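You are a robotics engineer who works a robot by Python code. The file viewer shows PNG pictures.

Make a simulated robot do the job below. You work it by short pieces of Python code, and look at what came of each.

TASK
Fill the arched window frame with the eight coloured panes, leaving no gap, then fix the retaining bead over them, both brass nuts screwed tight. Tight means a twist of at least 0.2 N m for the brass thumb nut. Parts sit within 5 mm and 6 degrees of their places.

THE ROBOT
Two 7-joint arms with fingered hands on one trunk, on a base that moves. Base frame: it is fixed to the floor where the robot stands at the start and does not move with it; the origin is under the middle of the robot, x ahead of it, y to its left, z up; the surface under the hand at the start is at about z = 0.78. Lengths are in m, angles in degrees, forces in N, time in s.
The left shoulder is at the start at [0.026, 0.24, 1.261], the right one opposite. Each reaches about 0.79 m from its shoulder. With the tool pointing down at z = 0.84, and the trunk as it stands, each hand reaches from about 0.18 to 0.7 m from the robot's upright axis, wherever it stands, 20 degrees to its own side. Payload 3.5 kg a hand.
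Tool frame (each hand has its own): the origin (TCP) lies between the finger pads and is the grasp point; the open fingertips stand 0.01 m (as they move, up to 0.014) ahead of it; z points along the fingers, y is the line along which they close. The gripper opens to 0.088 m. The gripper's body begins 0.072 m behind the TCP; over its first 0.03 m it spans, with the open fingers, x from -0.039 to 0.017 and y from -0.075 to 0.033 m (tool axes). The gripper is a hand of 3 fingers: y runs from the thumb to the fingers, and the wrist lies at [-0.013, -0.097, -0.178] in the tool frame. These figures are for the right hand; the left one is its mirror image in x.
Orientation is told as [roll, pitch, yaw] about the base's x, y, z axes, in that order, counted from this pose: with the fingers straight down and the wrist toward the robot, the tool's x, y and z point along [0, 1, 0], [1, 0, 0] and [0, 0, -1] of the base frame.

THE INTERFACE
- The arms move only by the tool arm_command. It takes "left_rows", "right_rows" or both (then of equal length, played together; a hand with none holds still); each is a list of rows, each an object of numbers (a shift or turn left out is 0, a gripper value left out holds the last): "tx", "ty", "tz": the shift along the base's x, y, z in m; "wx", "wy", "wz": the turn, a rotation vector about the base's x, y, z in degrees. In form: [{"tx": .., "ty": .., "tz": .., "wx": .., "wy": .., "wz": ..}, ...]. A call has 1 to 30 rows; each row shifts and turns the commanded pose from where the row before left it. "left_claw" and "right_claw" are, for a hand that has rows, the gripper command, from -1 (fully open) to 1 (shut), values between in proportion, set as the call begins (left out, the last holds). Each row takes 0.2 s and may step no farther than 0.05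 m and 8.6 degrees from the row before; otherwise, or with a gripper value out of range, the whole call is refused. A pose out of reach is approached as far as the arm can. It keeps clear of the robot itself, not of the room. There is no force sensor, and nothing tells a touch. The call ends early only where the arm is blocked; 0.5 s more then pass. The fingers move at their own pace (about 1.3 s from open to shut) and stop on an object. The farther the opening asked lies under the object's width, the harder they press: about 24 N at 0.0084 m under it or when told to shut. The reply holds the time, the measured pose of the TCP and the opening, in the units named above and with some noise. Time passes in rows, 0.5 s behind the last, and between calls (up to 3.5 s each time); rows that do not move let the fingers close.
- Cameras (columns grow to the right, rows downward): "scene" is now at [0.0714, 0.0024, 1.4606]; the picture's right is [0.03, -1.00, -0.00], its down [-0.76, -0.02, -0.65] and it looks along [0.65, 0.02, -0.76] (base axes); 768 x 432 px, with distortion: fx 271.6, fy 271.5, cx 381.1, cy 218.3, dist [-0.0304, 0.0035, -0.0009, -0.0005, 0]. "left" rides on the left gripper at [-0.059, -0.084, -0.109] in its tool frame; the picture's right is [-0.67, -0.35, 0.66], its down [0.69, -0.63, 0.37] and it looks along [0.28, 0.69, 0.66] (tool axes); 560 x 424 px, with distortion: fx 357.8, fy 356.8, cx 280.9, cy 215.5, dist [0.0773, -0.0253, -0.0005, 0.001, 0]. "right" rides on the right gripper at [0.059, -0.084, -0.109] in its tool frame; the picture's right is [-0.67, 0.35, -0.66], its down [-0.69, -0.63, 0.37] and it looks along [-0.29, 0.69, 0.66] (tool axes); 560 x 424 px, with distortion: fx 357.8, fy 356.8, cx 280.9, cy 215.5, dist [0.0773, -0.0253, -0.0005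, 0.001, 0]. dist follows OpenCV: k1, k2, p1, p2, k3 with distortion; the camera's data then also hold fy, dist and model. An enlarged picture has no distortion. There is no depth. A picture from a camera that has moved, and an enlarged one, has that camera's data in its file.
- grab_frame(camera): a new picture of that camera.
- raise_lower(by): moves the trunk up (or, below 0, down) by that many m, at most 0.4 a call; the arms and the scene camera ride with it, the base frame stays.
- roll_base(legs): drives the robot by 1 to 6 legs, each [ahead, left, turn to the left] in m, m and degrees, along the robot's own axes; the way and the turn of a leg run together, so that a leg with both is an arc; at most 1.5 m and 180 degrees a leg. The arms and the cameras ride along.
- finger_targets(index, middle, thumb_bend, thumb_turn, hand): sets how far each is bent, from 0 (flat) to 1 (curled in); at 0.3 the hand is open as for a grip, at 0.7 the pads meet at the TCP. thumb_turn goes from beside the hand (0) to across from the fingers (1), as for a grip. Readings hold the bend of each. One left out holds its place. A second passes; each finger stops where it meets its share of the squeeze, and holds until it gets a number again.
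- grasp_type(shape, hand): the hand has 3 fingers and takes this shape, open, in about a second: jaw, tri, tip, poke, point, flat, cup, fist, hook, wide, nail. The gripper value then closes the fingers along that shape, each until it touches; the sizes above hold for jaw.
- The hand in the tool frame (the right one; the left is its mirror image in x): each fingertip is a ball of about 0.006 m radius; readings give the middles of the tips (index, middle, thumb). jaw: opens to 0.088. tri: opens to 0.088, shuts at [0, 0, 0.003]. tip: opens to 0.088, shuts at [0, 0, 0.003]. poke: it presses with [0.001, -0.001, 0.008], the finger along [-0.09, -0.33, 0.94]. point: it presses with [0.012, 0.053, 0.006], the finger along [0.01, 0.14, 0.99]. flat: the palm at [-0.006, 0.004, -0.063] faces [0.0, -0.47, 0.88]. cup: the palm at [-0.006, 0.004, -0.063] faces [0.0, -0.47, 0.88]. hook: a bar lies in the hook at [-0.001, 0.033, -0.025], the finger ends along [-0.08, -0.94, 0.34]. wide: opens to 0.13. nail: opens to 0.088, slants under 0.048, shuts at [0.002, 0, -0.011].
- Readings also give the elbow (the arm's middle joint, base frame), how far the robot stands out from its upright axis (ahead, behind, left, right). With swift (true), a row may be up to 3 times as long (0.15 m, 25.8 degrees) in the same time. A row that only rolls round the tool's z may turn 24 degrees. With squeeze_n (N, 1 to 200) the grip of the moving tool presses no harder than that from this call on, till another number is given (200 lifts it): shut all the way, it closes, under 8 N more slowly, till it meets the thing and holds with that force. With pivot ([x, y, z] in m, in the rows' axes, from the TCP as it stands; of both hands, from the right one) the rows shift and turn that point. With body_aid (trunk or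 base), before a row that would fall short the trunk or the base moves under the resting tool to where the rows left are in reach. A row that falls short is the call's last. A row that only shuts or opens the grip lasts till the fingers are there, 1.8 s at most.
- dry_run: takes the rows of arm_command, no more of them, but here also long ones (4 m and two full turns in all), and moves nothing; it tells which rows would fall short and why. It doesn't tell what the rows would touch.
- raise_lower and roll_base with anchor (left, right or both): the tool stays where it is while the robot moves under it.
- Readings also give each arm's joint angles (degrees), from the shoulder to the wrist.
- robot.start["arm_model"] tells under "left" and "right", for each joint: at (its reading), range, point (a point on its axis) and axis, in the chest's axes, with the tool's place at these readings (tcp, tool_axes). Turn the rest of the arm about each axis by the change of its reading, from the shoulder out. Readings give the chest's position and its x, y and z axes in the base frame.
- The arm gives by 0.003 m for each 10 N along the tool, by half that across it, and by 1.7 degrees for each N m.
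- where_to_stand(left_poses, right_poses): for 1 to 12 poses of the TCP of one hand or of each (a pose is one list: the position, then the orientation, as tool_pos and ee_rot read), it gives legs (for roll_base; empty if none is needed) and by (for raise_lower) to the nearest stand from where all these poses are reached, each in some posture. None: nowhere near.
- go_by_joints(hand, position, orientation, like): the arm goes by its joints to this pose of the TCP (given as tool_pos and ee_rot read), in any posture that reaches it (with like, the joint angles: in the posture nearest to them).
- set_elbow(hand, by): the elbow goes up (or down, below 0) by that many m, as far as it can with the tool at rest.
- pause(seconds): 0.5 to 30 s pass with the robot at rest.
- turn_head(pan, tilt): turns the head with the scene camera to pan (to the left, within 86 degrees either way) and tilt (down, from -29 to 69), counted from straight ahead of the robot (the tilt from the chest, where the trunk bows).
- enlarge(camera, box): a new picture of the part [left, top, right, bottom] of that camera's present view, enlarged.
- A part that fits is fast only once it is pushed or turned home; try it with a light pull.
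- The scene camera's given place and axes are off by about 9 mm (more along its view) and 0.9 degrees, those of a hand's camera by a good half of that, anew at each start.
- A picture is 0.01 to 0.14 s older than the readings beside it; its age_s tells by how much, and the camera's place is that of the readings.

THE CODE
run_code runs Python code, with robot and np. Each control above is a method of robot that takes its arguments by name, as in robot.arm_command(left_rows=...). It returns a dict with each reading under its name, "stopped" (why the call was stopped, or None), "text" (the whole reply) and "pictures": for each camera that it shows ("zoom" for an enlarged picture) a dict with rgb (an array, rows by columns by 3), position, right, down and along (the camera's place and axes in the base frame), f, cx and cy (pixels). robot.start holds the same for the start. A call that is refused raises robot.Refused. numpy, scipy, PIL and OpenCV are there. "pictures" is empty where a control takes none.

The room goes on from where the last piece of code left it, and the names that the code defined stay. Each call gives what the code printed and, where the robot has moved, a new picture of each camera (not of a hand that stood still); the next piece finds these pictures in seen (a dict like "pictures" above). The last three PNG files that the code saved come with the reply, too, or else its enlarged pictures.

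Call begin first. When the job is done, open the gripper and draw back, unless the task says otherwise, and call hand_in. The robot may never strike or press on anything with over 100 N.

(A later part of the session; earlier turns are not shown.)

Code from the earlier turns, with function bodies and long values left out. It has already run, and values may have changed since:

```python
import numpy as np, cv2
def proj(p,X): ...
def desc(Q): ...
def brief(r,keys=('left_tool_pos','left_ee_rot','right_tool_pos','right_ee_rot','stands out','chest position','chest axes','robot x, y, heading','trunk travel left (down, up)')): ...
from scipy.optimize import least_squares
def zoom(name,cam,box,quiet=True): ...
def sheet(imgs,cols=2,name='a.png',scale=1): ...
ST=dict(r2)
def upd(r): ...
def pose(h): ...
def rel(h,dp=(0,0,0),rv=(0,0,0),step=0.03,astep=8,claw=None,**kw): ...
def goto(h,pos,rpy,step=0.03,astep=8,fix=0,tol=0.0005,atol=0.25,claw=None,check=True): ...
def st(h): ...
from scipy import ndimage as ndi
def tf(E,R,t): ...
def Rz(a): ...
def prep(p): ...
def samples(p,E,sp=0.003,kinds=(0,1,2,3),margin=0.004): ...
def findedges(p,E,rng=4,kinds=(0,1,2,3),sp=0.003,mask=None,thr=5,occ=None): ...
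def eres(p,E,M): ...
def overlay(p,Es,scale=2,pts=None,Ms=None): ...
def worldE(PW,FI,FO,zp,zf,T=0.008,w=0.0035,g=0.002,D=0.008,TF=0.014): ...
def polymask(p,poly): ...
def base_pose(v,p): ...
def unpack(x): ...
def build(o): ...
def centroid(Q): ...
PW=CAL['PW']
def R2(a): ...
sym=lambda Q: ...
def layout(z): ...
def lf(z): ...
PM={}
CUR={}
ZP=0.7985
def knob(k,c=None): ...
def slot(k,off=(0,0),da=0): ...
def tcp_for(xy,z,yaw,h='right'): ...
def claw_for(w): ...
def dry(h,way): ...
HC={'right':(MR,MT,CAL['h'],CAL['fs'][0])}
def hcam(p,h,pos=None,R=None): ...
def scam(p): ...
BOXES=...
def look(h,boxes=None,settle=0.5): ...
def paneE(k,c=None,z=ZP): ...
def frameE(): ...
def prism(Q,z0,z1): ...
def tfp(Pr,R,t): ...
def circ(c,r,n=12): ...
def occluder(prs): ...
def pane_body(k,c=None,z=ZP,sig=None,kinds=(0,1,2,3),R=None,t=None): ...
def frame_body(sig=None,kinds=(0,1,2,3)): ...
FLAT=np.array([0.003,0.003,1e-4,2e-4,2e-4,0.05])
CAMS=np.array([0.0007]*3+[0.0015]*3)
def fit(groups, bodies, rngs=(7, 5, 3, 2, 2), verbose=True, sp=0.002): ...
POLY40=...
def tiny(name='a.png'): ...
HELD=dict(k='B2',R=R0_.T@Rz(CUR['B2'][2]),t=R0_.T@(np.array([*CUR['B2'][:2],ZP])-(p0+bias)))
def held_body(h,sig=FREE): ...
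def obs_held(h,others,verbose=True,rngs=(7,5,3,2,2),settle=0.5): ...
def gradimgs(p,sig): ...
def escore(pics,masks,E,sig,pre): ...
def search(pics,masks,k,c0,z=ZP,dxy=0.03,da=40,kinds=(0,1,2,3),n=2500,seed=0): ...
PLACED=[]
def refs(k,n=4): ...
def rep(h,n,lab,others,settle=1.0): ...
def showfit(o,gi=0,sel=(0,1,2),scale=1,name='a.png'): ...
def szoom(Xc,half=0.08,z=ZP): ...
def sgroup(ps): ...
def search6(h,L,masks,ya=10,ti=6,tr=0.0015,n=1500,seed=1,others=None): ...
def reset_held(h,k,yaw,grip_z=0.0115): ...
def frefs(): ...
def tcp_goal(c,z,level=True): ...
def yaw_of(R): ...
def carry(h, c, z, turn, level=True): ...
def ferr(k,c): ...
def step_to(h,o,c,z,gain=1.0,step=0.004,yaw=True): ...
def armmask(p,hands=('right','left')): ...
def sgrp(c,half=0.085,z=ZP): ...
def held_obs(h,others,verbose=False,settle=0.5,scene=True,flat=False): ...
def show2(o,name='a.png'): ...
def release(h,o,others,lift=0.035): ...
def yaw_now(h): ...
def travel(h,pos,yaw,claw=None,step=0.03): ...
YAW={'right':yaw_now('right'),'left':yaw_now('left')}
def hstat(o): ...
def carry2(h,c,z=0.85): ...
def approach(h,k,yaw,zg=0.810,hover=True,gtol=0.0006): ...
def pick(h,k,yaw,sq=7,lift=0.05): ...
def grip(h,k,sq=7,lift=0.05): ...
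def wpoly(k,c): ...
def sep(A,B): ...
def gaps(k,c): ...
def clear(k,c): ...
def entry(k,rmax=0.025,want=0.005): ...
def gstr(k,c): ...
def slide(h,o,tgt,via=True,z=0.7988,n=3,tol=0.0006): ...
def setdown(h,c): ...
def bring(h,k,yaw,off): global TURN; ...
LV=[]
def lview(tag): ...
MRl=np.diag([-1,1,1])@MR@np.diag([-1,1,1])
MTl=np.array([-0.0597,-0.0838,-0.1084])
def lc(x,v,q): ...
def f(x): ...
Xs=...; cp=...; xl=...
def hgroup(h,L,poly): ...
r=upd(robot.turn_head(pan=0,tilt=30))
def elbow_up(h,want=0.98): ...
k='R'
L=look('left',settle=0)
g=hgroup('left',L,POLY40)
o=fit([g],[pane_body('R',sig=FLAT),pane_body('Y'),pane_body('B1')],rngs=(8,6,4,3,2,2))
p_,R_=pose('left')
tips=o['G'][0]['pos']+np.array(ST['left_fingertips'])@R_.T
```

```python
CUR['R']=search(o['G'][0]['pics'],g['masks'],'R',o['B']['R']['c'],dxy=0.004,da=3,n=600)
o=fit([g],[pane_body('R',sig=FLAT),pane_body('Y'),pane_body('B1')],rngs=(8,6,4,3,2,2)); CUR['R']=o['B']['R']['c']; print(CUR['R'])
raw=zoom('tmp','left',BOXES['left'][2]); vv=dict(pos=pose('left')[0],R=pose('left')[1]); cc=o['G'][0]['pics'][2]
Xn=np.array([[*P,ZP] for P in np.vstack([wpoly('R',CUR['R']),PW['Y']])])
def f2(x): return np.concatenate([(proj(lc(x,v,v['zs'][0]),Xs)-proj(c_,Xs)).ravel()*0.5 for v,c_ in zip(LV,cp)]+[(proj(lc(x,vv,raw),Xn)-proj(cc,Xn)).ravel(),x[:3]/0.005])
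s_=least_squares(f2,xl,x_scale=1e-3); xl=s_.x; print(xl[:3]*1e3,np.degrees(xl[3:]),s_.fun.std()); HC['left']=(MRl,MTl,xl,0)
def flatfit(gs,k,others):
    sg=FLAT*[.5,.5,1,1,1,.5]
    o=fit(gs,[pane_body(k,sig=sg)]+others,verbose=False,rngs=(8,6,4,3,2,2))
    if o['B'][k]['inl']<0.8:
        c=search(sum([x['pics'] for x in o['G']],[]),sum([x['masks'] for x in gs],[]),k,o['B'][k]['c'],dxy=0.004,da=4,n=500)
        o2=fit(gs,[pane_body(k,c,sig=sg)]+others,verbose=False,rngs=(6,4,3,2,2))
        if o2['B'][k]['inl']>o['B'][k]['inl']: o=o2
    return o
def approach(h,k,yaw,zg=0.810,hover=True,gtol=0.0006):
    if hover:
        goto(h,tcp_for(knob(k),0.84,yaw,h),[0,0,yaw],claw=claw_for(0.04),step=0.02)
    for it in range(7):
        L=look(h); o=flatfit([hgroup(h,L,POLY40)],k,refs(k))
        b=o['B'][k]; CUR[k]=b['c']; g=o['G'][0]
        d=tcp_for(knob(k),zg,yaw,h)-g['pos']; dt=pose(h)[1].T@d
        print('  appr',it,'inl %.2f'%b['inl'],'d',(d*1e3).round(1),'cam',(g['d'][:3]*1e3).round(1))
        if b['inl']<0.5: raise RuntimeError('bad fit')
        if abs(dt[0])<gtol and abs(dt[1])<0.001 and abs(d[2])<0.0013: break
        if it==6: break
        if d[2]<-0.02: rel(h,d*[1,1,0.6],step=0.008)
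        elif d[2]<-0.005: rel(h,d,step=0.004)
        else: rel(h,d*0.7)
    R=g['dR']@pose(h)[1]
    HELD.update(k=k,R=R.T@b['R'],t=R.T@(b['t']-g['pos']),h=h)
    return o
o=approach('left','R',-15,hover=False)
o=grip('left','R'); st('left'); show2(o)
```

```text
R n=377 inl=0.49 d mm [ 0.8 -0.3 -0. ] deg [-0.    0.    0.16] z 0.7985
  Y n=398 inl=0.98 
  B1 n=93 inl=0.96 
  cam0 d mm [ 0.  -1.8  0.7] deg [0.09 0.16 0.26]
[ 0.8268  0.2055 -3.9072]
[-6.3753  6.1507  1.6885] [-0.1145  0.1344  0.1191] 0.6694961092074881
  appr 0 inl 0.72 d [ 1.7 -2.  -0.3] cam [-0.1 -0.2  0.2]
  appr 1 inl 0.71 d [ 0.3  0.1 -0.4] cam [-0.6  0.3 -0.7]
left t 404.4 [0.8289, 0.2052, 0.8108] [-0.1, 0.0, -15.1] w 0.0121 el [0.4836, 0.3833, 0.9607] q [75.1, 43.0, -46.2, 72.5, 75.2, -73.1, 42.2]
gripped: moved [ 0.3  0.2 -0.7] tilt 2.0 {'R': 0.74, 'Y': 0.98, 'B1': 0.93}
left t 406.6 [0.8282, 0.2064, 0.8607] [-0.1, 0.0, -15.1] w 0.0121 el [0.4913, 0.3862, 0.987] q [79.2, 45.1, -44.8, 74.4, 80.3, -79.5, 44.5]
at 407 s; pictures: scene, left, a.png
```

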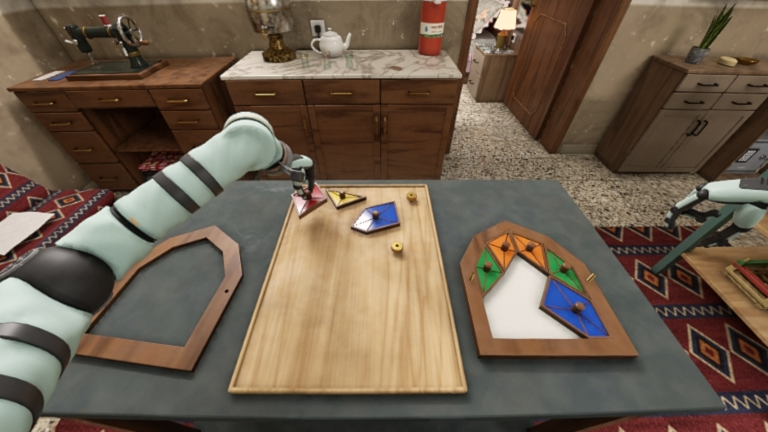

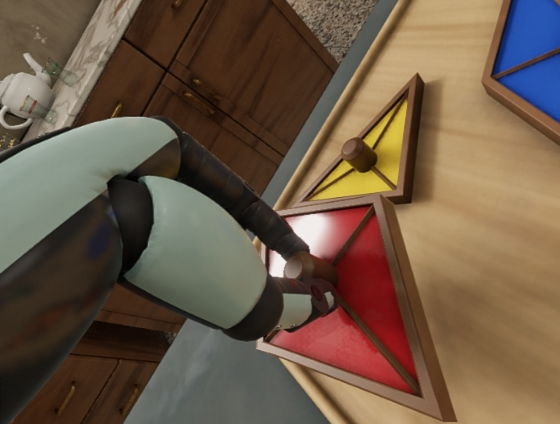

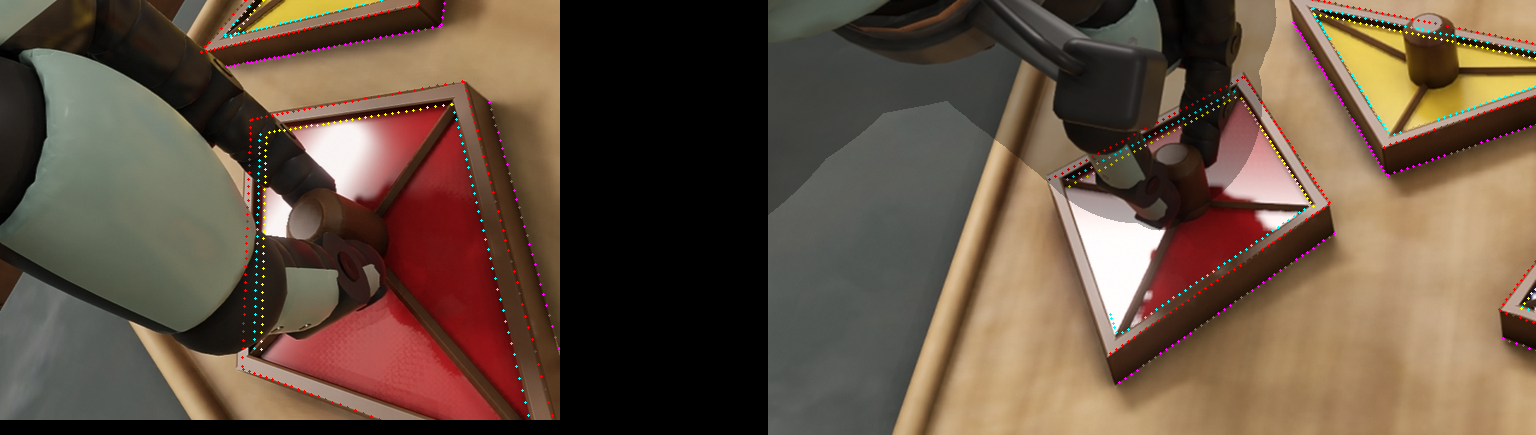

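```python
TURN=6
carry2('left',np.array([0.60,0.17,2.5])); elbow_up('left',1.02)
o=setdown('left',np.array([0.60,0.17,2.5])); st('left'); show2(o); print(CUR['R'])
```

```text
left t 409.4 [0.6033, 0.1698, 0.863] [-0.1, -0.3, -7.4] w 0.0121 el [0.4212, 0.4708, 0.9981] q [70.8, 64.3, -51.3, 134.9, 81.0, -103.3, 103.4]
elbow 0.9981 -> [0.4285, 0.4706, 1.0225]
left t 410.7 [0.6015, 0.1699, 0.8622] [0.0, 0.1, -8.9] w 0.0121 el [0.4259, 0.4719, 1.0227] q [75.0, 67.1, -56.5, 135.1, 80.0, -97.7, 102.2]
t 411.2 R off [-58.2 437.   -1.6] z 0.8502 tilt [0.6 0.7] over floor 51.0..52.6 inl {'R': 0.82, 'B1': 0.99} cam [-0.1  0.1 -0.5]
t 413.6 R off [-56.1 436.8   1.6] z 0.8050 tilt [-3.8  0.5] over floor 3.7..9.5 inl {'R': 0.62, 'B1': 1.0} cam [-0.1  0.   0. ]
t 415.2 R off [-55.4 436.5  -0.1] z 0.7986 tilt [-2.2  2.8] over floor -2.6..3.2 inl {'R': 0.66, 'B1': 1.0} cam [0.  0.2 0.6]
released; moved [-0.1  0.  -0.4]
t 419.2 R off [-55.5 436.5  -0.5] z 0.7981 tilt [1.  0.3] over floor -1.0..0.4 inl {'R': 0.82, 'B1': 1.0} cam [-0.4  0.7  0. ]
left t 419.2 [0.6032, 0.169, 0.8472] [0.0, -0.1, -8.5] w 0.0332 el [0.4263, 0.4723, 1.0105] q [73.0, 66.1, -57.3, 134.6, 76.7, -96.9, 102.2]
[0.601  0.1697 2.0405]
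at 419 s; pictures: scene, left, a.png
```

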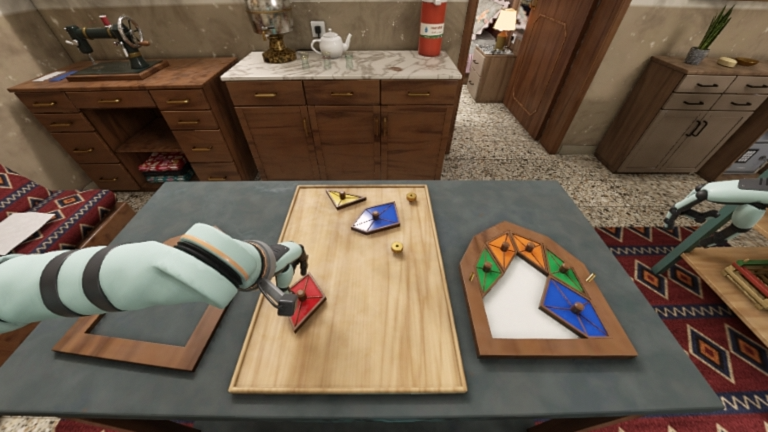

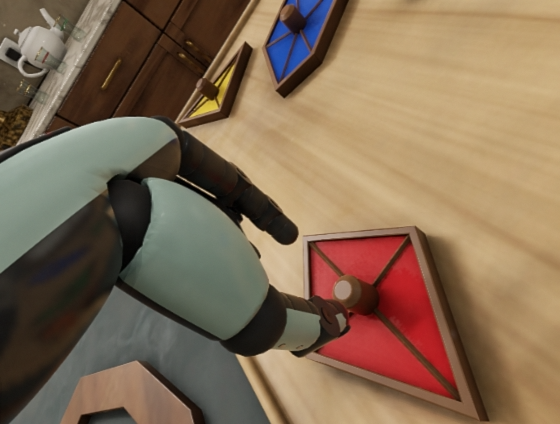

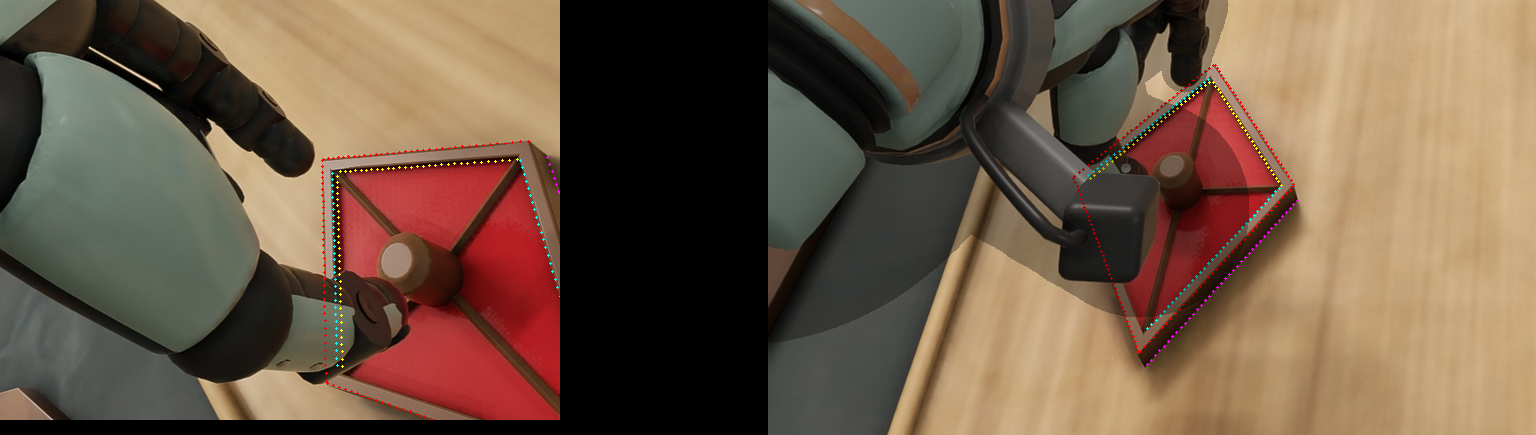

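```python
k='B1'; o=pick('left',k,-35); st('left'); TURN=24
o=setdown('left',np.array([0.615,0.0,2.5])); st('left'); show2(o); print(CUR[k])
```

```text
left t 422.4 [0.8219, 0.051, 0.8751] [-0.1, 0.0, -35.3] w 0.0386 el [0.5236, 0.3005, 1.0065] q [89.9, 30.4, -52.4, 65.0, 87.0, -75.4, 31.6]
  appr 0 inl 0.94 d [  1.9  -1.5 -30.1] cam [-0.1  0.1  0.9]
  appr 1 inl 0.84 d [  0.6   1.2 -12.7] cam [0.1 0.2 1.2]
  appr 2 inl 0.85 d [-0.  -0.2 -0.4] cam [-0.7  0.   0.2]
left t 430.3 [0.8226, 0.0504, 0.8099] [0.2, -0.1, -35.0] w 0.0099 el [0.5191, 0.2911, 0.9749] q [84.7, 27.1, -53.9, 61.4, 80.4, -67.8, 28.0]
gripped: moved [ 0.5 -0.  -2. ] tilt 0.3 {'B1': 0.78, 'Y': 0.97}
left t 432.3 [0.8231, 0.0501, 0.8596] [0.2, -0.1, -35.0] w 0.0096 el [0.5238, 0.294, 0.9963] q [88.6, 29.1, -52.2, 63.7, 84.6, -73.9, 31.1]
left t 435.2 [0.6121, 0.0042, 0.8623] [0.1, -0.1, -9.1] w 0.0096 el [0.5236, 0.3214, 1.0157] q [92.2, 35.5, -68.4, 118.5, 84.1, -113.3, 123.1]
t 435.7 B1 off [ 17.7 207.9   0.7] z 0.8508 tilt [3.6 3.4] over floor 47.4..58.5 inl {'B1': 0.92, 'G1': 0.91} cam [ 0.1 -0.5  0.2]
t 438.0 B1 off [ 16.3 209.   -0.9] z 0.8061 tilt [2.  1.9] over floor 4.8..11.1 inl {'B1': 0.85} cam [ 0.1 -0.1  0.5]
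t 439.3 B1 off [ 16.7 207.9   0.1] z 0.7980 tilt [1.5 0.8] over floor -2.0..1.5 inl {'B1': 0.92} cam [ 0.1  0.1 -0.4]
released; moved [0.7 0.  0.8]
t 443.6 B1 off [ 17.4 207.9   0.9] z 0.7981 tilt [-0.1 -0.2] over floor -0.5..-0.1 inl {'B1': 0.88} cam [-0.2  0.1  0.1]
left t 443.6 [0.6126, 0.0027, 0.8468] [0.2, -0.3, -8.7] w 0.0345 el [0.5207, 0.3188, 1.007] q [90.5, 34.6, -69.9, 118.2, 81.2, -113.0, 123.7]
[0.6145 0.0001 3.4954]
at 444 s; pictures: scene, left, a.png
```

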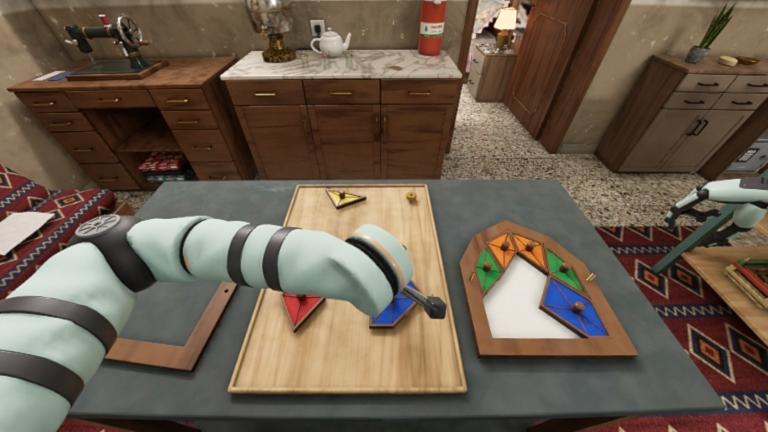

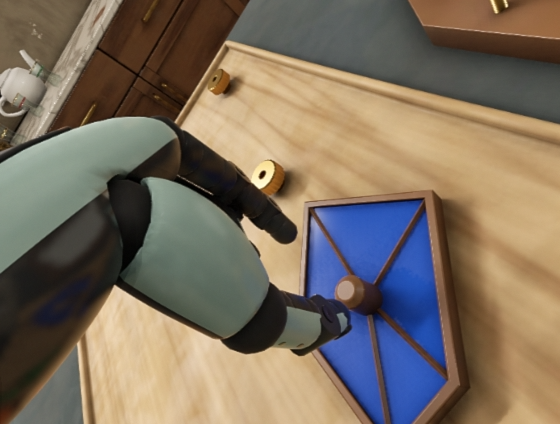

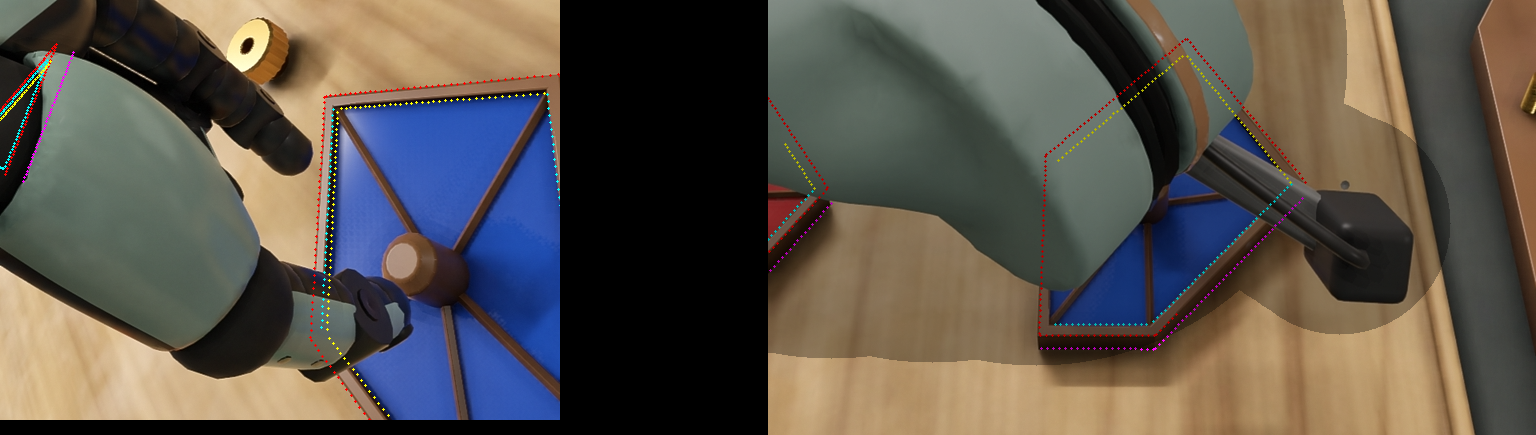

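```python
k='Y'; a=knob(k); p=pose('left')[0]; ok=None
for y0,T in ((30,-164),(20,-164),(30,-150),(20,-140),(10,-120)):
    t=dry('left',[([p[0],p[1],0.875],YAW['left']),([*a,0.875],y0),([*a,0.81],y0),([*a,0.86],y0),([0.70,0.10,0.86],y0+T),([0.70,0.10,0.81],y0+T),([0.70,0.10,0.88],y0+T)]); print(y0,T,t[:170])
    if t.startswith('every') and ok is None: ok=(y0,T)
y0,TURN=ok; c=np.array([0.70,0.10,CUR[k][2]+TURN])
o=pick('left',k,y0); st('left')
o=setdown('left',c); st('left'); show2(o); print(CUR[k])
```

```text
30 -164 every row is in reach
20 -164 every row is in reach
30 -150 every row is in reach
20 -140 every row is in reach
10 -120 every row is in reach
left t 447.7 [0.8909, 0.1401, 0.8734] [0.2, 0.0, 29.6] w 0.0395 el [0.5354, 0.2226, 1.0451] q [101.2, 19.2, -62.6, 33.4, 72.1, -88.7, 89.9]
  appr 0 inl 0.79 d [  0.2  -0.2 -30.6] cam [0.  0.1 0.5]
  appr 1 inl 0.72 d [  0.2   1.5 -11.9] cam [-0.   0.   0.2]
  appr 2 inl 0.91 d [-0.9 -2.5 -0.2] cam [-0.1  0.  -0.2]
  appr 3 inl 0.91 d [-0.2 -0.6 -0.1] cam [ 0.   0.  -0.2]
left t 456.6 [0.8919, 0.1437, 0.8101] [0.1, -0.4, 30.2] w 0.0107 el [0.5316, 0.2112, 1.0155] q [96.6, 15.8, -64.5, 28.5, 66.5, -79.9, 88.7]
gripped: moved [ 0.1  1.4 -0.7] tilt 1.0 {'Y': 0.57}
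left t 458.6 [0.891, 0.1441, 0.8612] [0.0, -0.4, 30.2] w 0.0107 el [0.5371, 0.2249, 1.0314] q [99.6, 19.0, -61.2, 33.8, 69.3, -88.0, 90.5]
left t 463.8 [0.7013, 0.0954, 0.8592] [-0.2, -0.2, -133.1] w 0.0107 el [0.5238, 0.2989, 0.9974] q [88.4, 29.4, -48.4, 55.3, 150.9, -128.5, -44.9]
t 464.3 Y off [144.4 356.5   0.3] z 0.8479 tilt [ 0.6 -0.5] over floor 48.8..49.9 inl {'Y': 0.85, 'R': 0.94, 'B1': 0.99} cam [-0.1  0.4  0.6]
t 466.5 Y off [144.4 363.4  -0. ] z 0.8092 tilt [-0.   0.8] over floor 10.2..11.1 inl {'Y': 0.84, 'R': 0.89, 'B1': 0.99} cam [0.7 0.5 0.5]
t 468.0 Y off [144.7 362.9   0.1] z 0.7987 tilt [-0.3  0.3] over floor 0.1..0.7 inl {'Y': 0.86, 'R': 0.91, 'B1': 1.0} cam [0.3 0.1 0.1]
released; moved [-0.1 -0.  -0. ]
t 472.0 Y off [144.6 362.8   0.1] z 0.7988 tilt [-0.3  0.1] over floor 0.1..0.7 inl {'Y': 0.86, 'R': 0.89, 'B1': 0.96} cam [-0.1  0.6 -0.2]
left t 472.0 [0.6992, 0.1019, 0.845] [-0.2, -0.1, -133.1] w 0.0317 el [0.5205, 0.3054, 0.9899] q [86.3, 29.7, -47.9, 56.1, 149.0, -127.7, -46.3]
[0.7002 0.1004 2.6542]
at 472 s; pictures: scene, left, a.png
```

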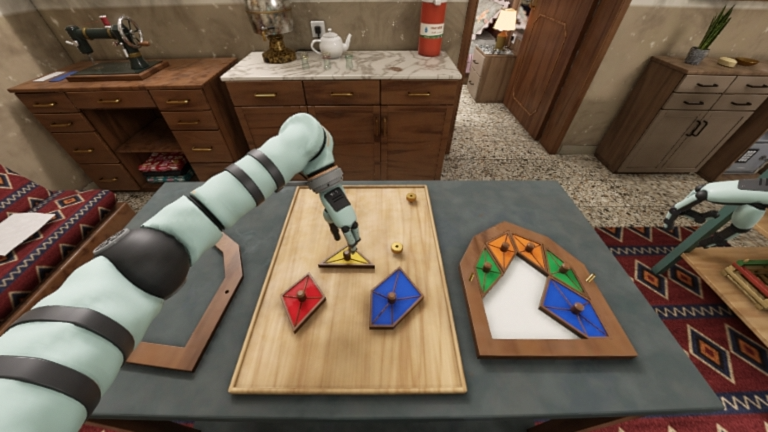

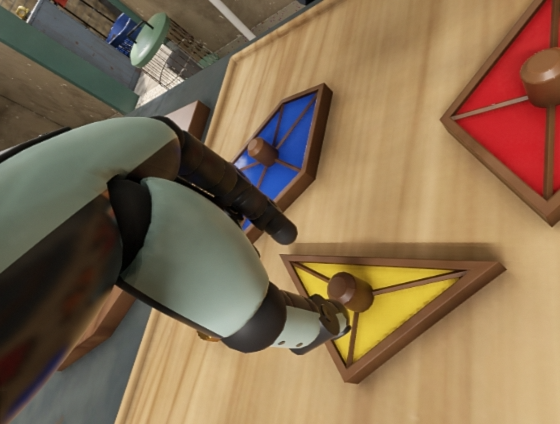

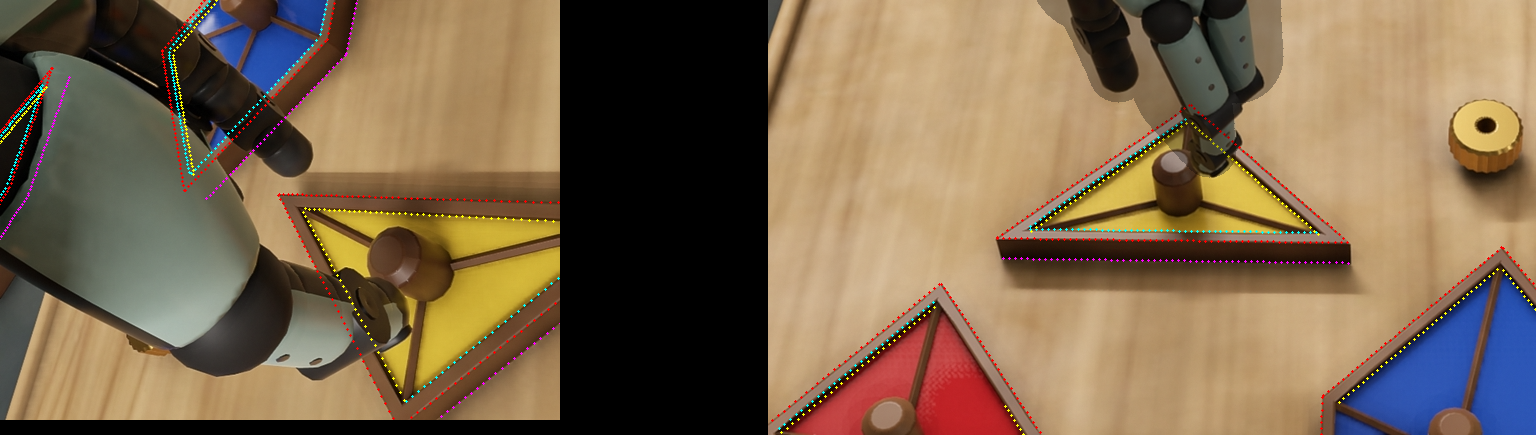

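```python
rel('left',(0,0,0.06),step=0.02)
travel('left',[0.70,0.40,0.92],-30); st('left')
upd(robot.raise_lower(by=0.1,anchor='right')); st('left')
upd(robot.turn_head(pan=-5,tilt=42))
BV=[]
for p_,y_ in (([0.60,0.46,0.95],0),([0.56,0.52,0.93],-25),([0.66,0.55,0.93],-75),([0.60,0.60,0.95],-40)):
    try:
        travel('left',p_,y_); L=look('left',boxes=BOXES['left'][:2]); BV.append(hgroup('left',L,POLY40)); st('left')
    except RuntimeError as e: print(e)
sheet([q['rgb'] for g in BV for q in g['pics']],4,'a.png',0.75)
```

```text
left t 476.0 [0.7014, 0.4005, 0.9196] [-0.1, -0.1, -29.7] w 0.0317 el [0.343, 0.5211, 1.054] q [62.1, 85.2, -35.7, 92.2, 118.7, -72.2, 7.8]
left t 478.2 [0.7, 0.4001, 1.0184] [-0.2, 0.1, -29.5] w 0.0317 el [0.3403, 0.4994, 1.1344] q [59.1, 71.8, -34.7, 80.3, 113.9, -79.2, 6.2]
left t 481.4 [0.5985, 0.4599, 0.9497] [-0.4, -0.2, -0.2] w 0.0317 el [0.224, 0.54, 1.1789] q [31.1, 95.2, -32.7, 107.2, 89.4, -50.9, 41.5]
left t 483.2 [0.5611, 0.5212, 0.9293] [-0.2, -0.3, -25.0] w 0.0317 el [0.2039, 0.5445, 1.1818] q [15.0, 97.2, -23.5, 92.0, 132.6, -47.8, -25.9]
left hand would fall short: row 3 (row 3: the arm is stretched; short by 0.016 m and 7.0 degrees; the last pose is in reach with the trunk moved by -0.1 m; with body_aid the robot looks for a place from which the rows are in reach)
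left fingertips at the last pose, as now bent (base frame): [[0.667, 0.525, 0.928], [0.667, 0.554, 0.971], [0.655, 0.571, 0.928]]
unreachable
left t 485.6 [0.6001, 0.598, 0.9522] [-0.2, -0.1, -40.0] w 0.0317 el [0.2848, 0.5253, 1.1259] q [42.2, 79.1, -26.3, 51.9, 141.8, -90.6, -41.5]
at 486 s; pictures: scene, left, a.png
```

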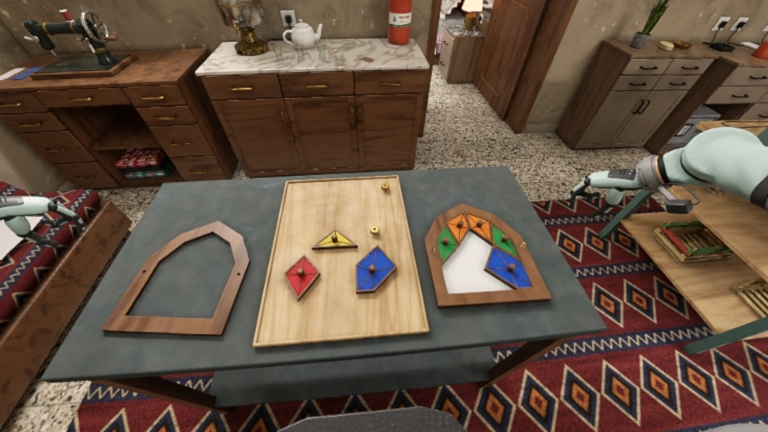

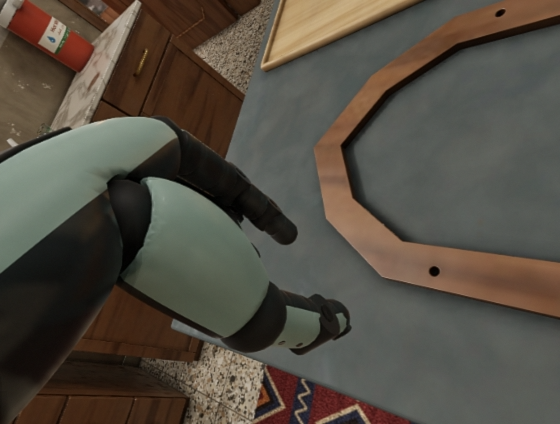

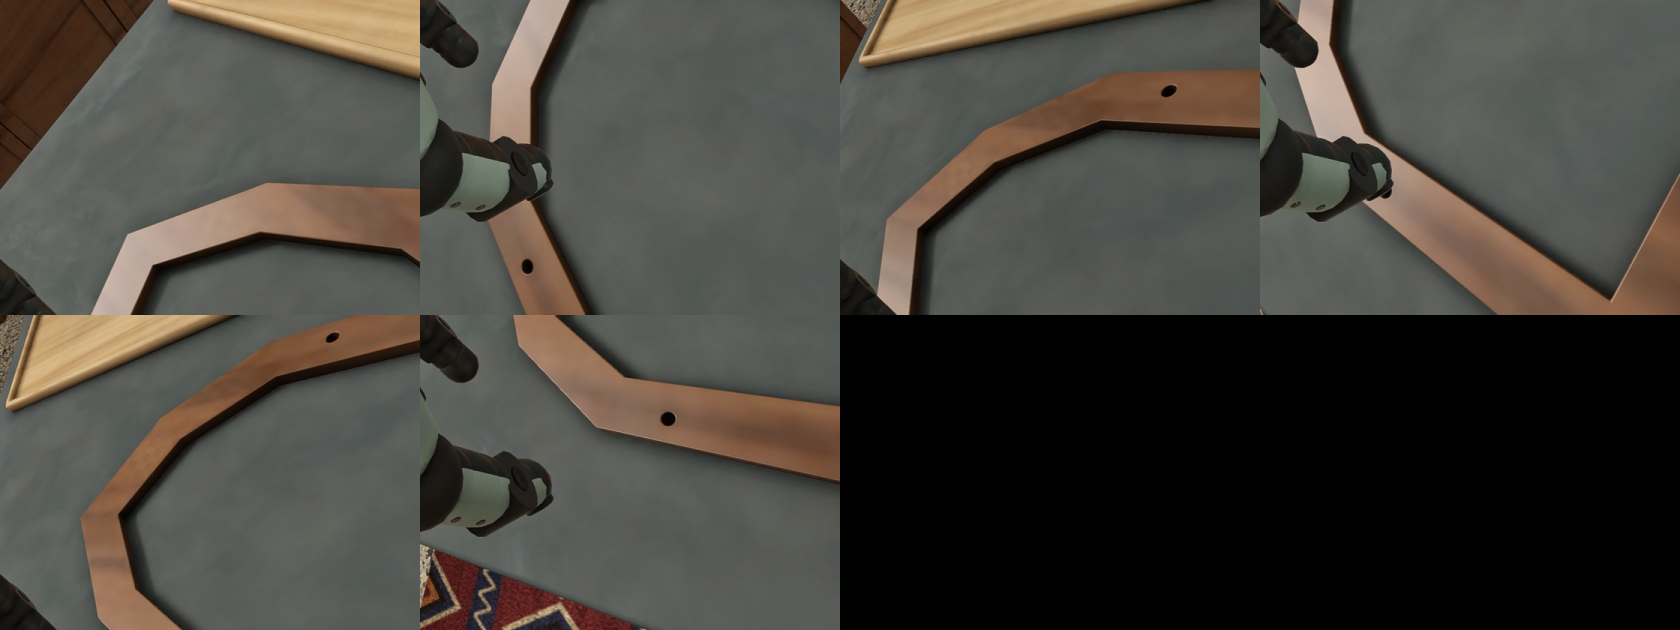

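```python
def survey(ks,pts,frame=True,upd_=True):
    gs=[sgrp(np.array(p_),half=hf) for p_,hf in pts]
    g=dict(pics=sum([x['pics'] for x in gs],[]),masks=sum([x['masks'] for x in gs],[]),pivot=np.array([*pts[0][0],0.8]),sig=gs[0]['sig']*(2 if frame else 0.5))
    o=fit([g],[pane_body(j,sig=FLAT*[.3,.3,1,1,1,.3],kinds=(0,2,3) if j in PLACED else (0,1,2,3)) for j in ks]+([frame_body()] if frame else []),verbose=False,rngs=(4,3,2,2))
    for j in ks:
        if upd_: CUR[j]=o['B'][j]['c']
        print(j,'off',ferr(j,o['B'][j]['c']).round(1),'inl %.2f'%o['B'][j]['inl'])
    print('cam',(o['G'][0]['d'][:3]*1e3).round(1),np.degrees(o['G'][0]['d'][3:]).round(2), 'F',o['B']['F']['inl'] if frame else '')
    return o
o=survey(PLACED,[((0.73,-0.26),0.11),((0.61,-0.27),0.11)])
o=survey(['Y','R','B1'],[((0.69,0.07),0.1),((0.60,0.17),0.07),((0.61,0.0),0.08)],frame=False)
k='Y'; off=entry(k); print(off,gstr(k,slot(k,off)))
a=knob(k);b=knob(k,slot(k)); p=pose('right')[0]; YAW['right']=45
res={y0:dry('right',[([*a,0.875],y0),([*a,0.81],y0),([*a,0.86],y0),([*b,0.86],y0),([*b,0.81],y0)]) for y0 in (55,70,80)}; print(res)
y0=70 if res[70].startswith('every') else 55
goto('right',[0.66,-0.2,0.92],[0,0,45])
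o=bring('right',k,y0,off); show2(o)
```

```text
B2 off [-0.4 -0.7 -0.1] inl 0.96
G2 off [ 0.  -0.4 -0.2] inl 0.91
O1 off [ 0.3 -0.5  0.1] inl 1.00
O2 off [ 0.9 -0.7 -0.1] inl 0.99
G1 off [ 0.8  0.  -0.1] inl 1.00
cam [ 0.  -0.   0.1] [ 0.16 -0.01  0.01] F 0.9649717514124294
Y off [144.1 363.1   0.1] inl 0.94
R off [-56.2 436.8  -0.7] inl 0.70
B1 off [ 17.4 208.    1. ] inl 0.79
cam [ 0.4 -0.2 -0.5] [ 0.    0.01 -0.  ] F 
[0.0045 0.01  ] {'w': 5.2, 'B2': 5.5}
{55: 'every row is in reach', 70: 'every row is in reach', 80: 'every row is in reach'}
right t 491.0 [0.6996, 0.1019, 0.8771] [0.3, 0.2, 70.3] w 0.0397 el [0.5143, -0.2299, 1.0879] q [79.5, 23.3, -69.9, 65.4, 98.7, -55.7, 1.8]
  appr 0 inl 0.71 d [ -2.3  -0.1 -29.1] cam [ 0.4 -0.5 -0.3]
  appr 1 inl 0.72 d [  1.5  -0.7 -11.9] cam [ 0.2 -0.4 -0.2]
  appr 2 inl 0.72 d [-0.3  0.4  1.2] cam [ 0.1 -0.1 -0.8]
right t 498.4 [0.7005, 0.1017, 0.8097] [-0.4, -0.2, 69.7] w 0.0113 el [0.4995, -0.213, 1.0492] q [73.5, 18.2, -70.3, 57.6, 94.1, -49.3, -5.7]
gripped: moved [-0.  -0.   0.7] tilt 0.5 {'Y': 0.78, 'R': 0.86, 'B1': 0.95}
right t 504.9 [0.5784, -0.2567, 0.8611] [-0.5, -0.4, 69.1] w 0.0117 el [0.3372, -0.5086, 1.1462] q [45.5, 85.6, -59.7, 111.3, 118.4, -42.5, -33.3]
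t 505.4 Y off [ 7.1  9.7 -2.9] z 0.8515 tilt [-1.  1.] over floor 52.4..54.5 inl {'Y': 0.83, 'F': 0.75, 'B2': 0.84, 'O2': 0.89, 'G1': 1.0} cam [-0.1 -0.5 -0.2]
t 507.5 Y off [ 3.8  9.6 -0.2] z 0.8207 tilt [-1.3  1.2] over floor 21.4..24.0 inl {'Y': 0.81, 'F': 0.81, 'B2': 0.75, 'G1': 1.0} cam [ 1.2  1.1 -0.5]
   gaps {'w': 4.4, 'B2': 5.8}
t 509.3 Y off [4.6 9.2 0.1] z 0.8056 tilt [-0.9  0.6] over floor 6.6..8.3 inl {'Y': 0.78, 'F': 0.82, 'B2': 0.64, 'G1': 0.97} cam [-0.2  0.9  0.1]
   gaps {'w': 5.3, 'B2': 4.8}
t 510.6 Y off [ 3.9 11.  -0.3] z 0.8002 tilt [-1.5  1.1] over floor 0.6..3.7 inl {'Y': 0.7, 'F': 0.77, 'B2': 0.7, 'G1': 0.96} cam [ 0.1 -0.2 -0.8]
   gaps {'w': 4.3, 'B2': 6.7}
at 511 s; pictures: scene, right, a.png
```

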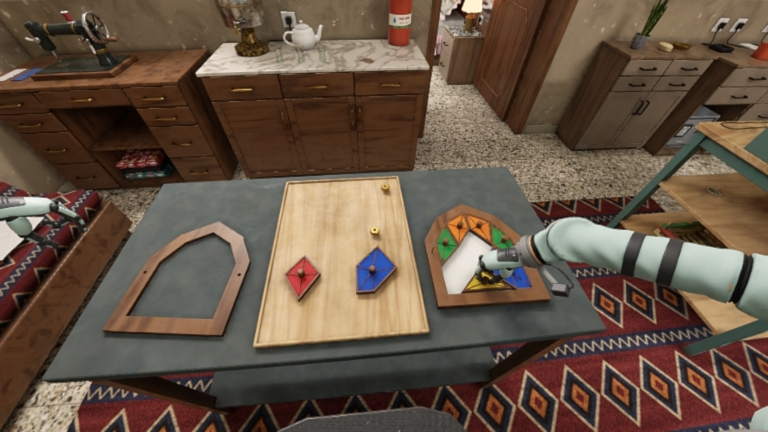

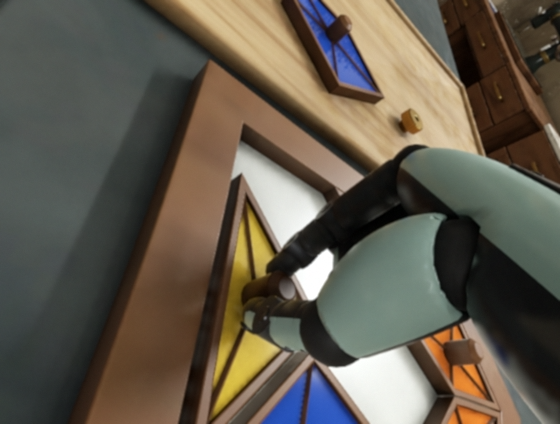

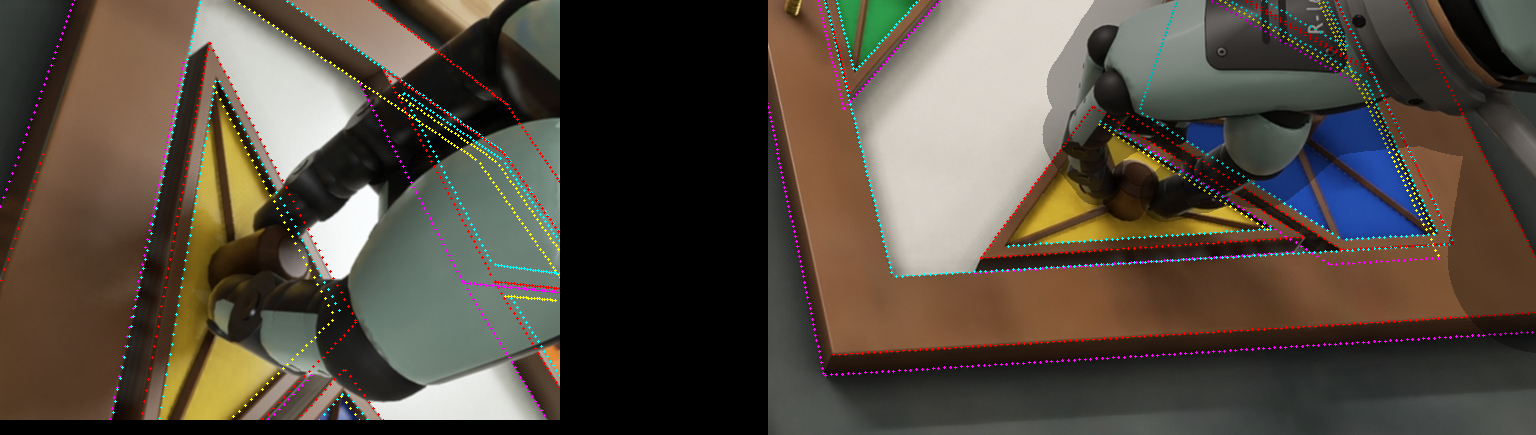

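```python
o=slide('right',o,(-0.0005,-0.0014))
o=release('right',o,frefs()); show2(o); PLACED.append(k); print(gstr(k,CUR[k]))
k='B1'; off=entry(k,0.012); print(off,gstr(k,slot(k,off)))
```

```text
t 512.4 Y off [0.4 0.3 0.3] z 0.7991 tilt [-0.7 -0.1] over floor -0.0..1.4 inl {'Y': 0.88, 'F': 0.75, 'B2': 0.62, 'G1': 0.96} cam [ 0.5  0.9 -0.7]
t 513.7 Y off [ 0.3 -1.6 -0. ] z 0.7986 tilt [ 0. -1.] over floor -0.2..0.8 inl {'Y': 0.83, 'F': 0.78, 'B2': 0.68, 'G1': 0.96} cam [ 0.8 -0.1  0.2]
   gaps {'w': 0.9, 'B2': 0.3}
t 514.7 Y off [-0.7 -0.7 -0.3] z 0.7997 tilt [-1.7  0.8] over floor -0.1..3.4 inl {'Y': 0.75, 'F': 0.65, 'B2': 0.57, 'G1': 0.93} cam [ 0.4  0.5 -0.4]
   gaps {'w': -0.3, 'B2': 1.6}
t 515.7 Y off [-0.6 -1.5 -0.4] z 0.7991 tilt [-0.9 -1.4] over floor -0.7..1.6 inl {'Y': 0.87, 'F': 0.79, 'B2': 0.73, 'G1': 0.93} cam [-0.5  0.4 -0.1]
   gaps {'w': -0.4, 'B2': 1.0}
released; moved [ 0.  -0.   0.4]
t 520.0 Y off [-0.6 -1.5 -0. ] z 0.7988 tilt [-0.2 -0.6] over floor 0.1..0.8 inl {'Y': 0.82, 'F': 0.79, 'B2': 0.79, 'G1': 0.95} cam [ 0.3  0.9 -0.8]
{'w': 0.1, 'B2': 1.0}
[ 0.0014 -0.0014] {'w': 2.1, 'B2': 1.9, 'O2': 1.9, 'G1': 2.0, 'Y': 2.9}
at 520 s; pictures: scene, right, a.png
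```

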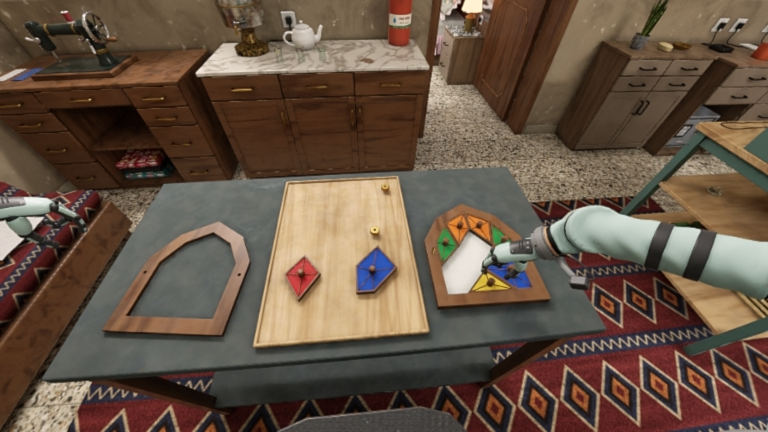

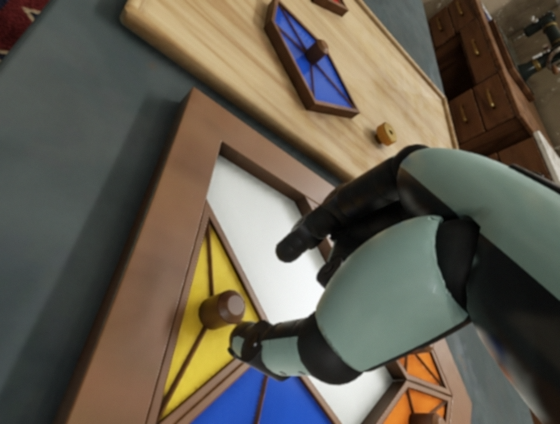

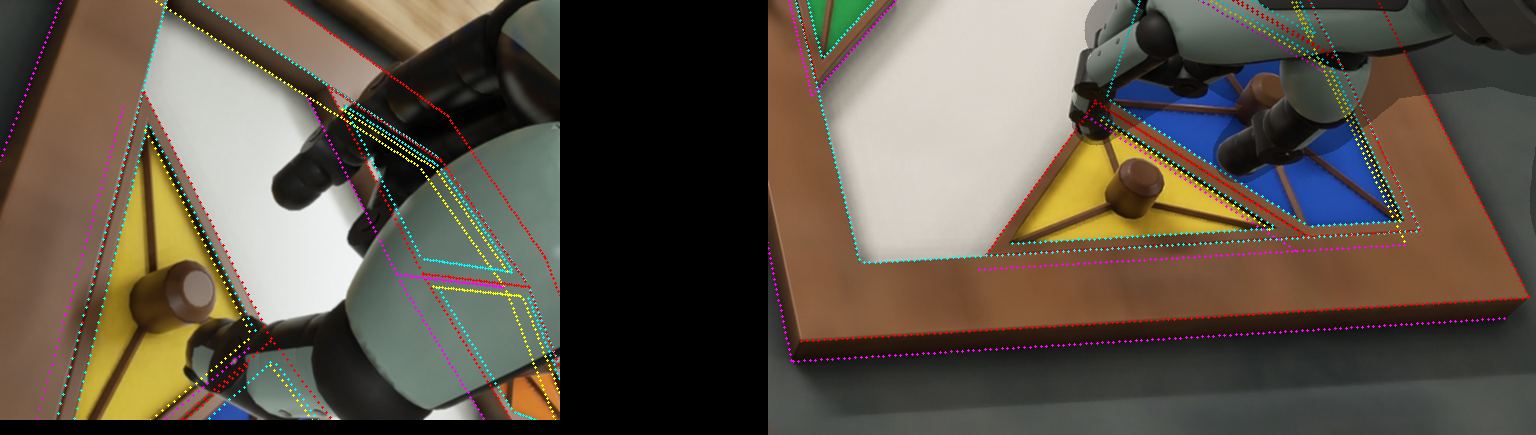

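```python
a=knob(k);b=knob(k,slot(k)); p=pose('right')[0]
res={y0:dry('right',[([p[0],p[1],0.875],YAW['right']),([*a,0.875],y0),([*a,0.81],y0),([*a,0.86],y0),([*b,0.86],y0),([*b,0.81],y0),([*b,0.88],y0)]) for y0 in (150,140,125)}; print(res)
y0=[y for y in (150,140,125) if res[y].startswith('every')][0]
TURN=0; o=pick('right',k,y0); c=slot(k,off); carry2('right',c)
o=held_obs('right',frefs()); hstat(o)
for z in (0.825,0.816):
    step_to('right',o,c,z,step=0.006); o=held_obs('right',frefs()); hstat(o); print('   gaps',gstr(k,o['B'][k]['c']))
show2(o)
```

```text
{150: 'every row is in reach', 140: 'every row is in reach', 125: 'every row is in reach'}
right t 523.4 [0.608, 0.0042, 0.8768] [-0.3, -0.3, 150.2] w 0.0383 el [0.5127, -0.2552, 1.0908] q [77.6, 27.5, -68.4, 64.8, 146.4, -106.3, -64.3]
  appr 0 inl 0.99 d [ -1.    0.7 -28.2] cam [-0.1 -0.9  0. ]
  appr 1 inl 1.00 d [  0.9   1.4 -11.7] cam [ 0.2 -0.4 -0.2]
  appr 2 inl 0.99 d [-1.  -0.1  0.5] cam [0.  0.  0.8]
right t 530.2 [0.6086, 0.0042, 0.8084] [0.2, 0.0, 149.6] w 0.0104 el [0.5009, -0.2339, 1.059] q [73.3, 22.0, -70.4, 55.7, 140.8, -102.3, -72.2]
gripped: moved [ 0.1 -0.3  1. ] tilt 0.2 {'B1': 0.93}
right t 535.0 [0.6028, -0.2063, 0.8616] [0.0, 0.1, 148.5] w 0.0103 el [0.4604, -0.4049, 1.0957] q [65.8, 56.2, -65.5, 79.9, 150.8, -111.7, -74.8]
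t 535.5 B1 off [ 2.  -2.3  0.8] z 0.8497 tilt [ 0.7 -0.4] over floor 50.7..52.0 inl {'B1': 0.85, 'F': 0.96, 'B2': 0.93, 'G2': 0.85, 'O2': 1.0, 'G1': 0.98, 'Y': 0.67} cam [-0.3  0.7  0.3]
t 537.3 B1 off [ 1.5 -1.2 -0.2] z 0.8256 tilt [ 0.6 -0.1] over floor 26.6..27.7 inl {'B1': 0.9, 'F': 0.93, 'B2': 0.91, 'G2': 0.83, 'G1': 0.9, 'Y': 0.65} cam [-0.8  0.1 -0.1]
   gaps {'w': 1.7, 'B2': 1.9, 'O2': 1.9, 'G1': 1.8, 'Y': 2.9}
t 538.5 B1 off [ 0.4 -1.9 -0.2] z 0.8162 tilt [ 0.5 -0. ] over floor 17.3..18.2 inl {'B1': 0.86, 'F': 0.9, 'B2': 0.91, 'G2': 0.84, 'G1': 0.97, 'Y': 0.73} cam [-0.3  0.5  0.9]
   gaps {'w': 1.1, 'B2': 0.7, 'O2': 3.2, 'G1': 3.1, 'Y': 1.7}
at 538 s; pictures: scene, right, a.png
```

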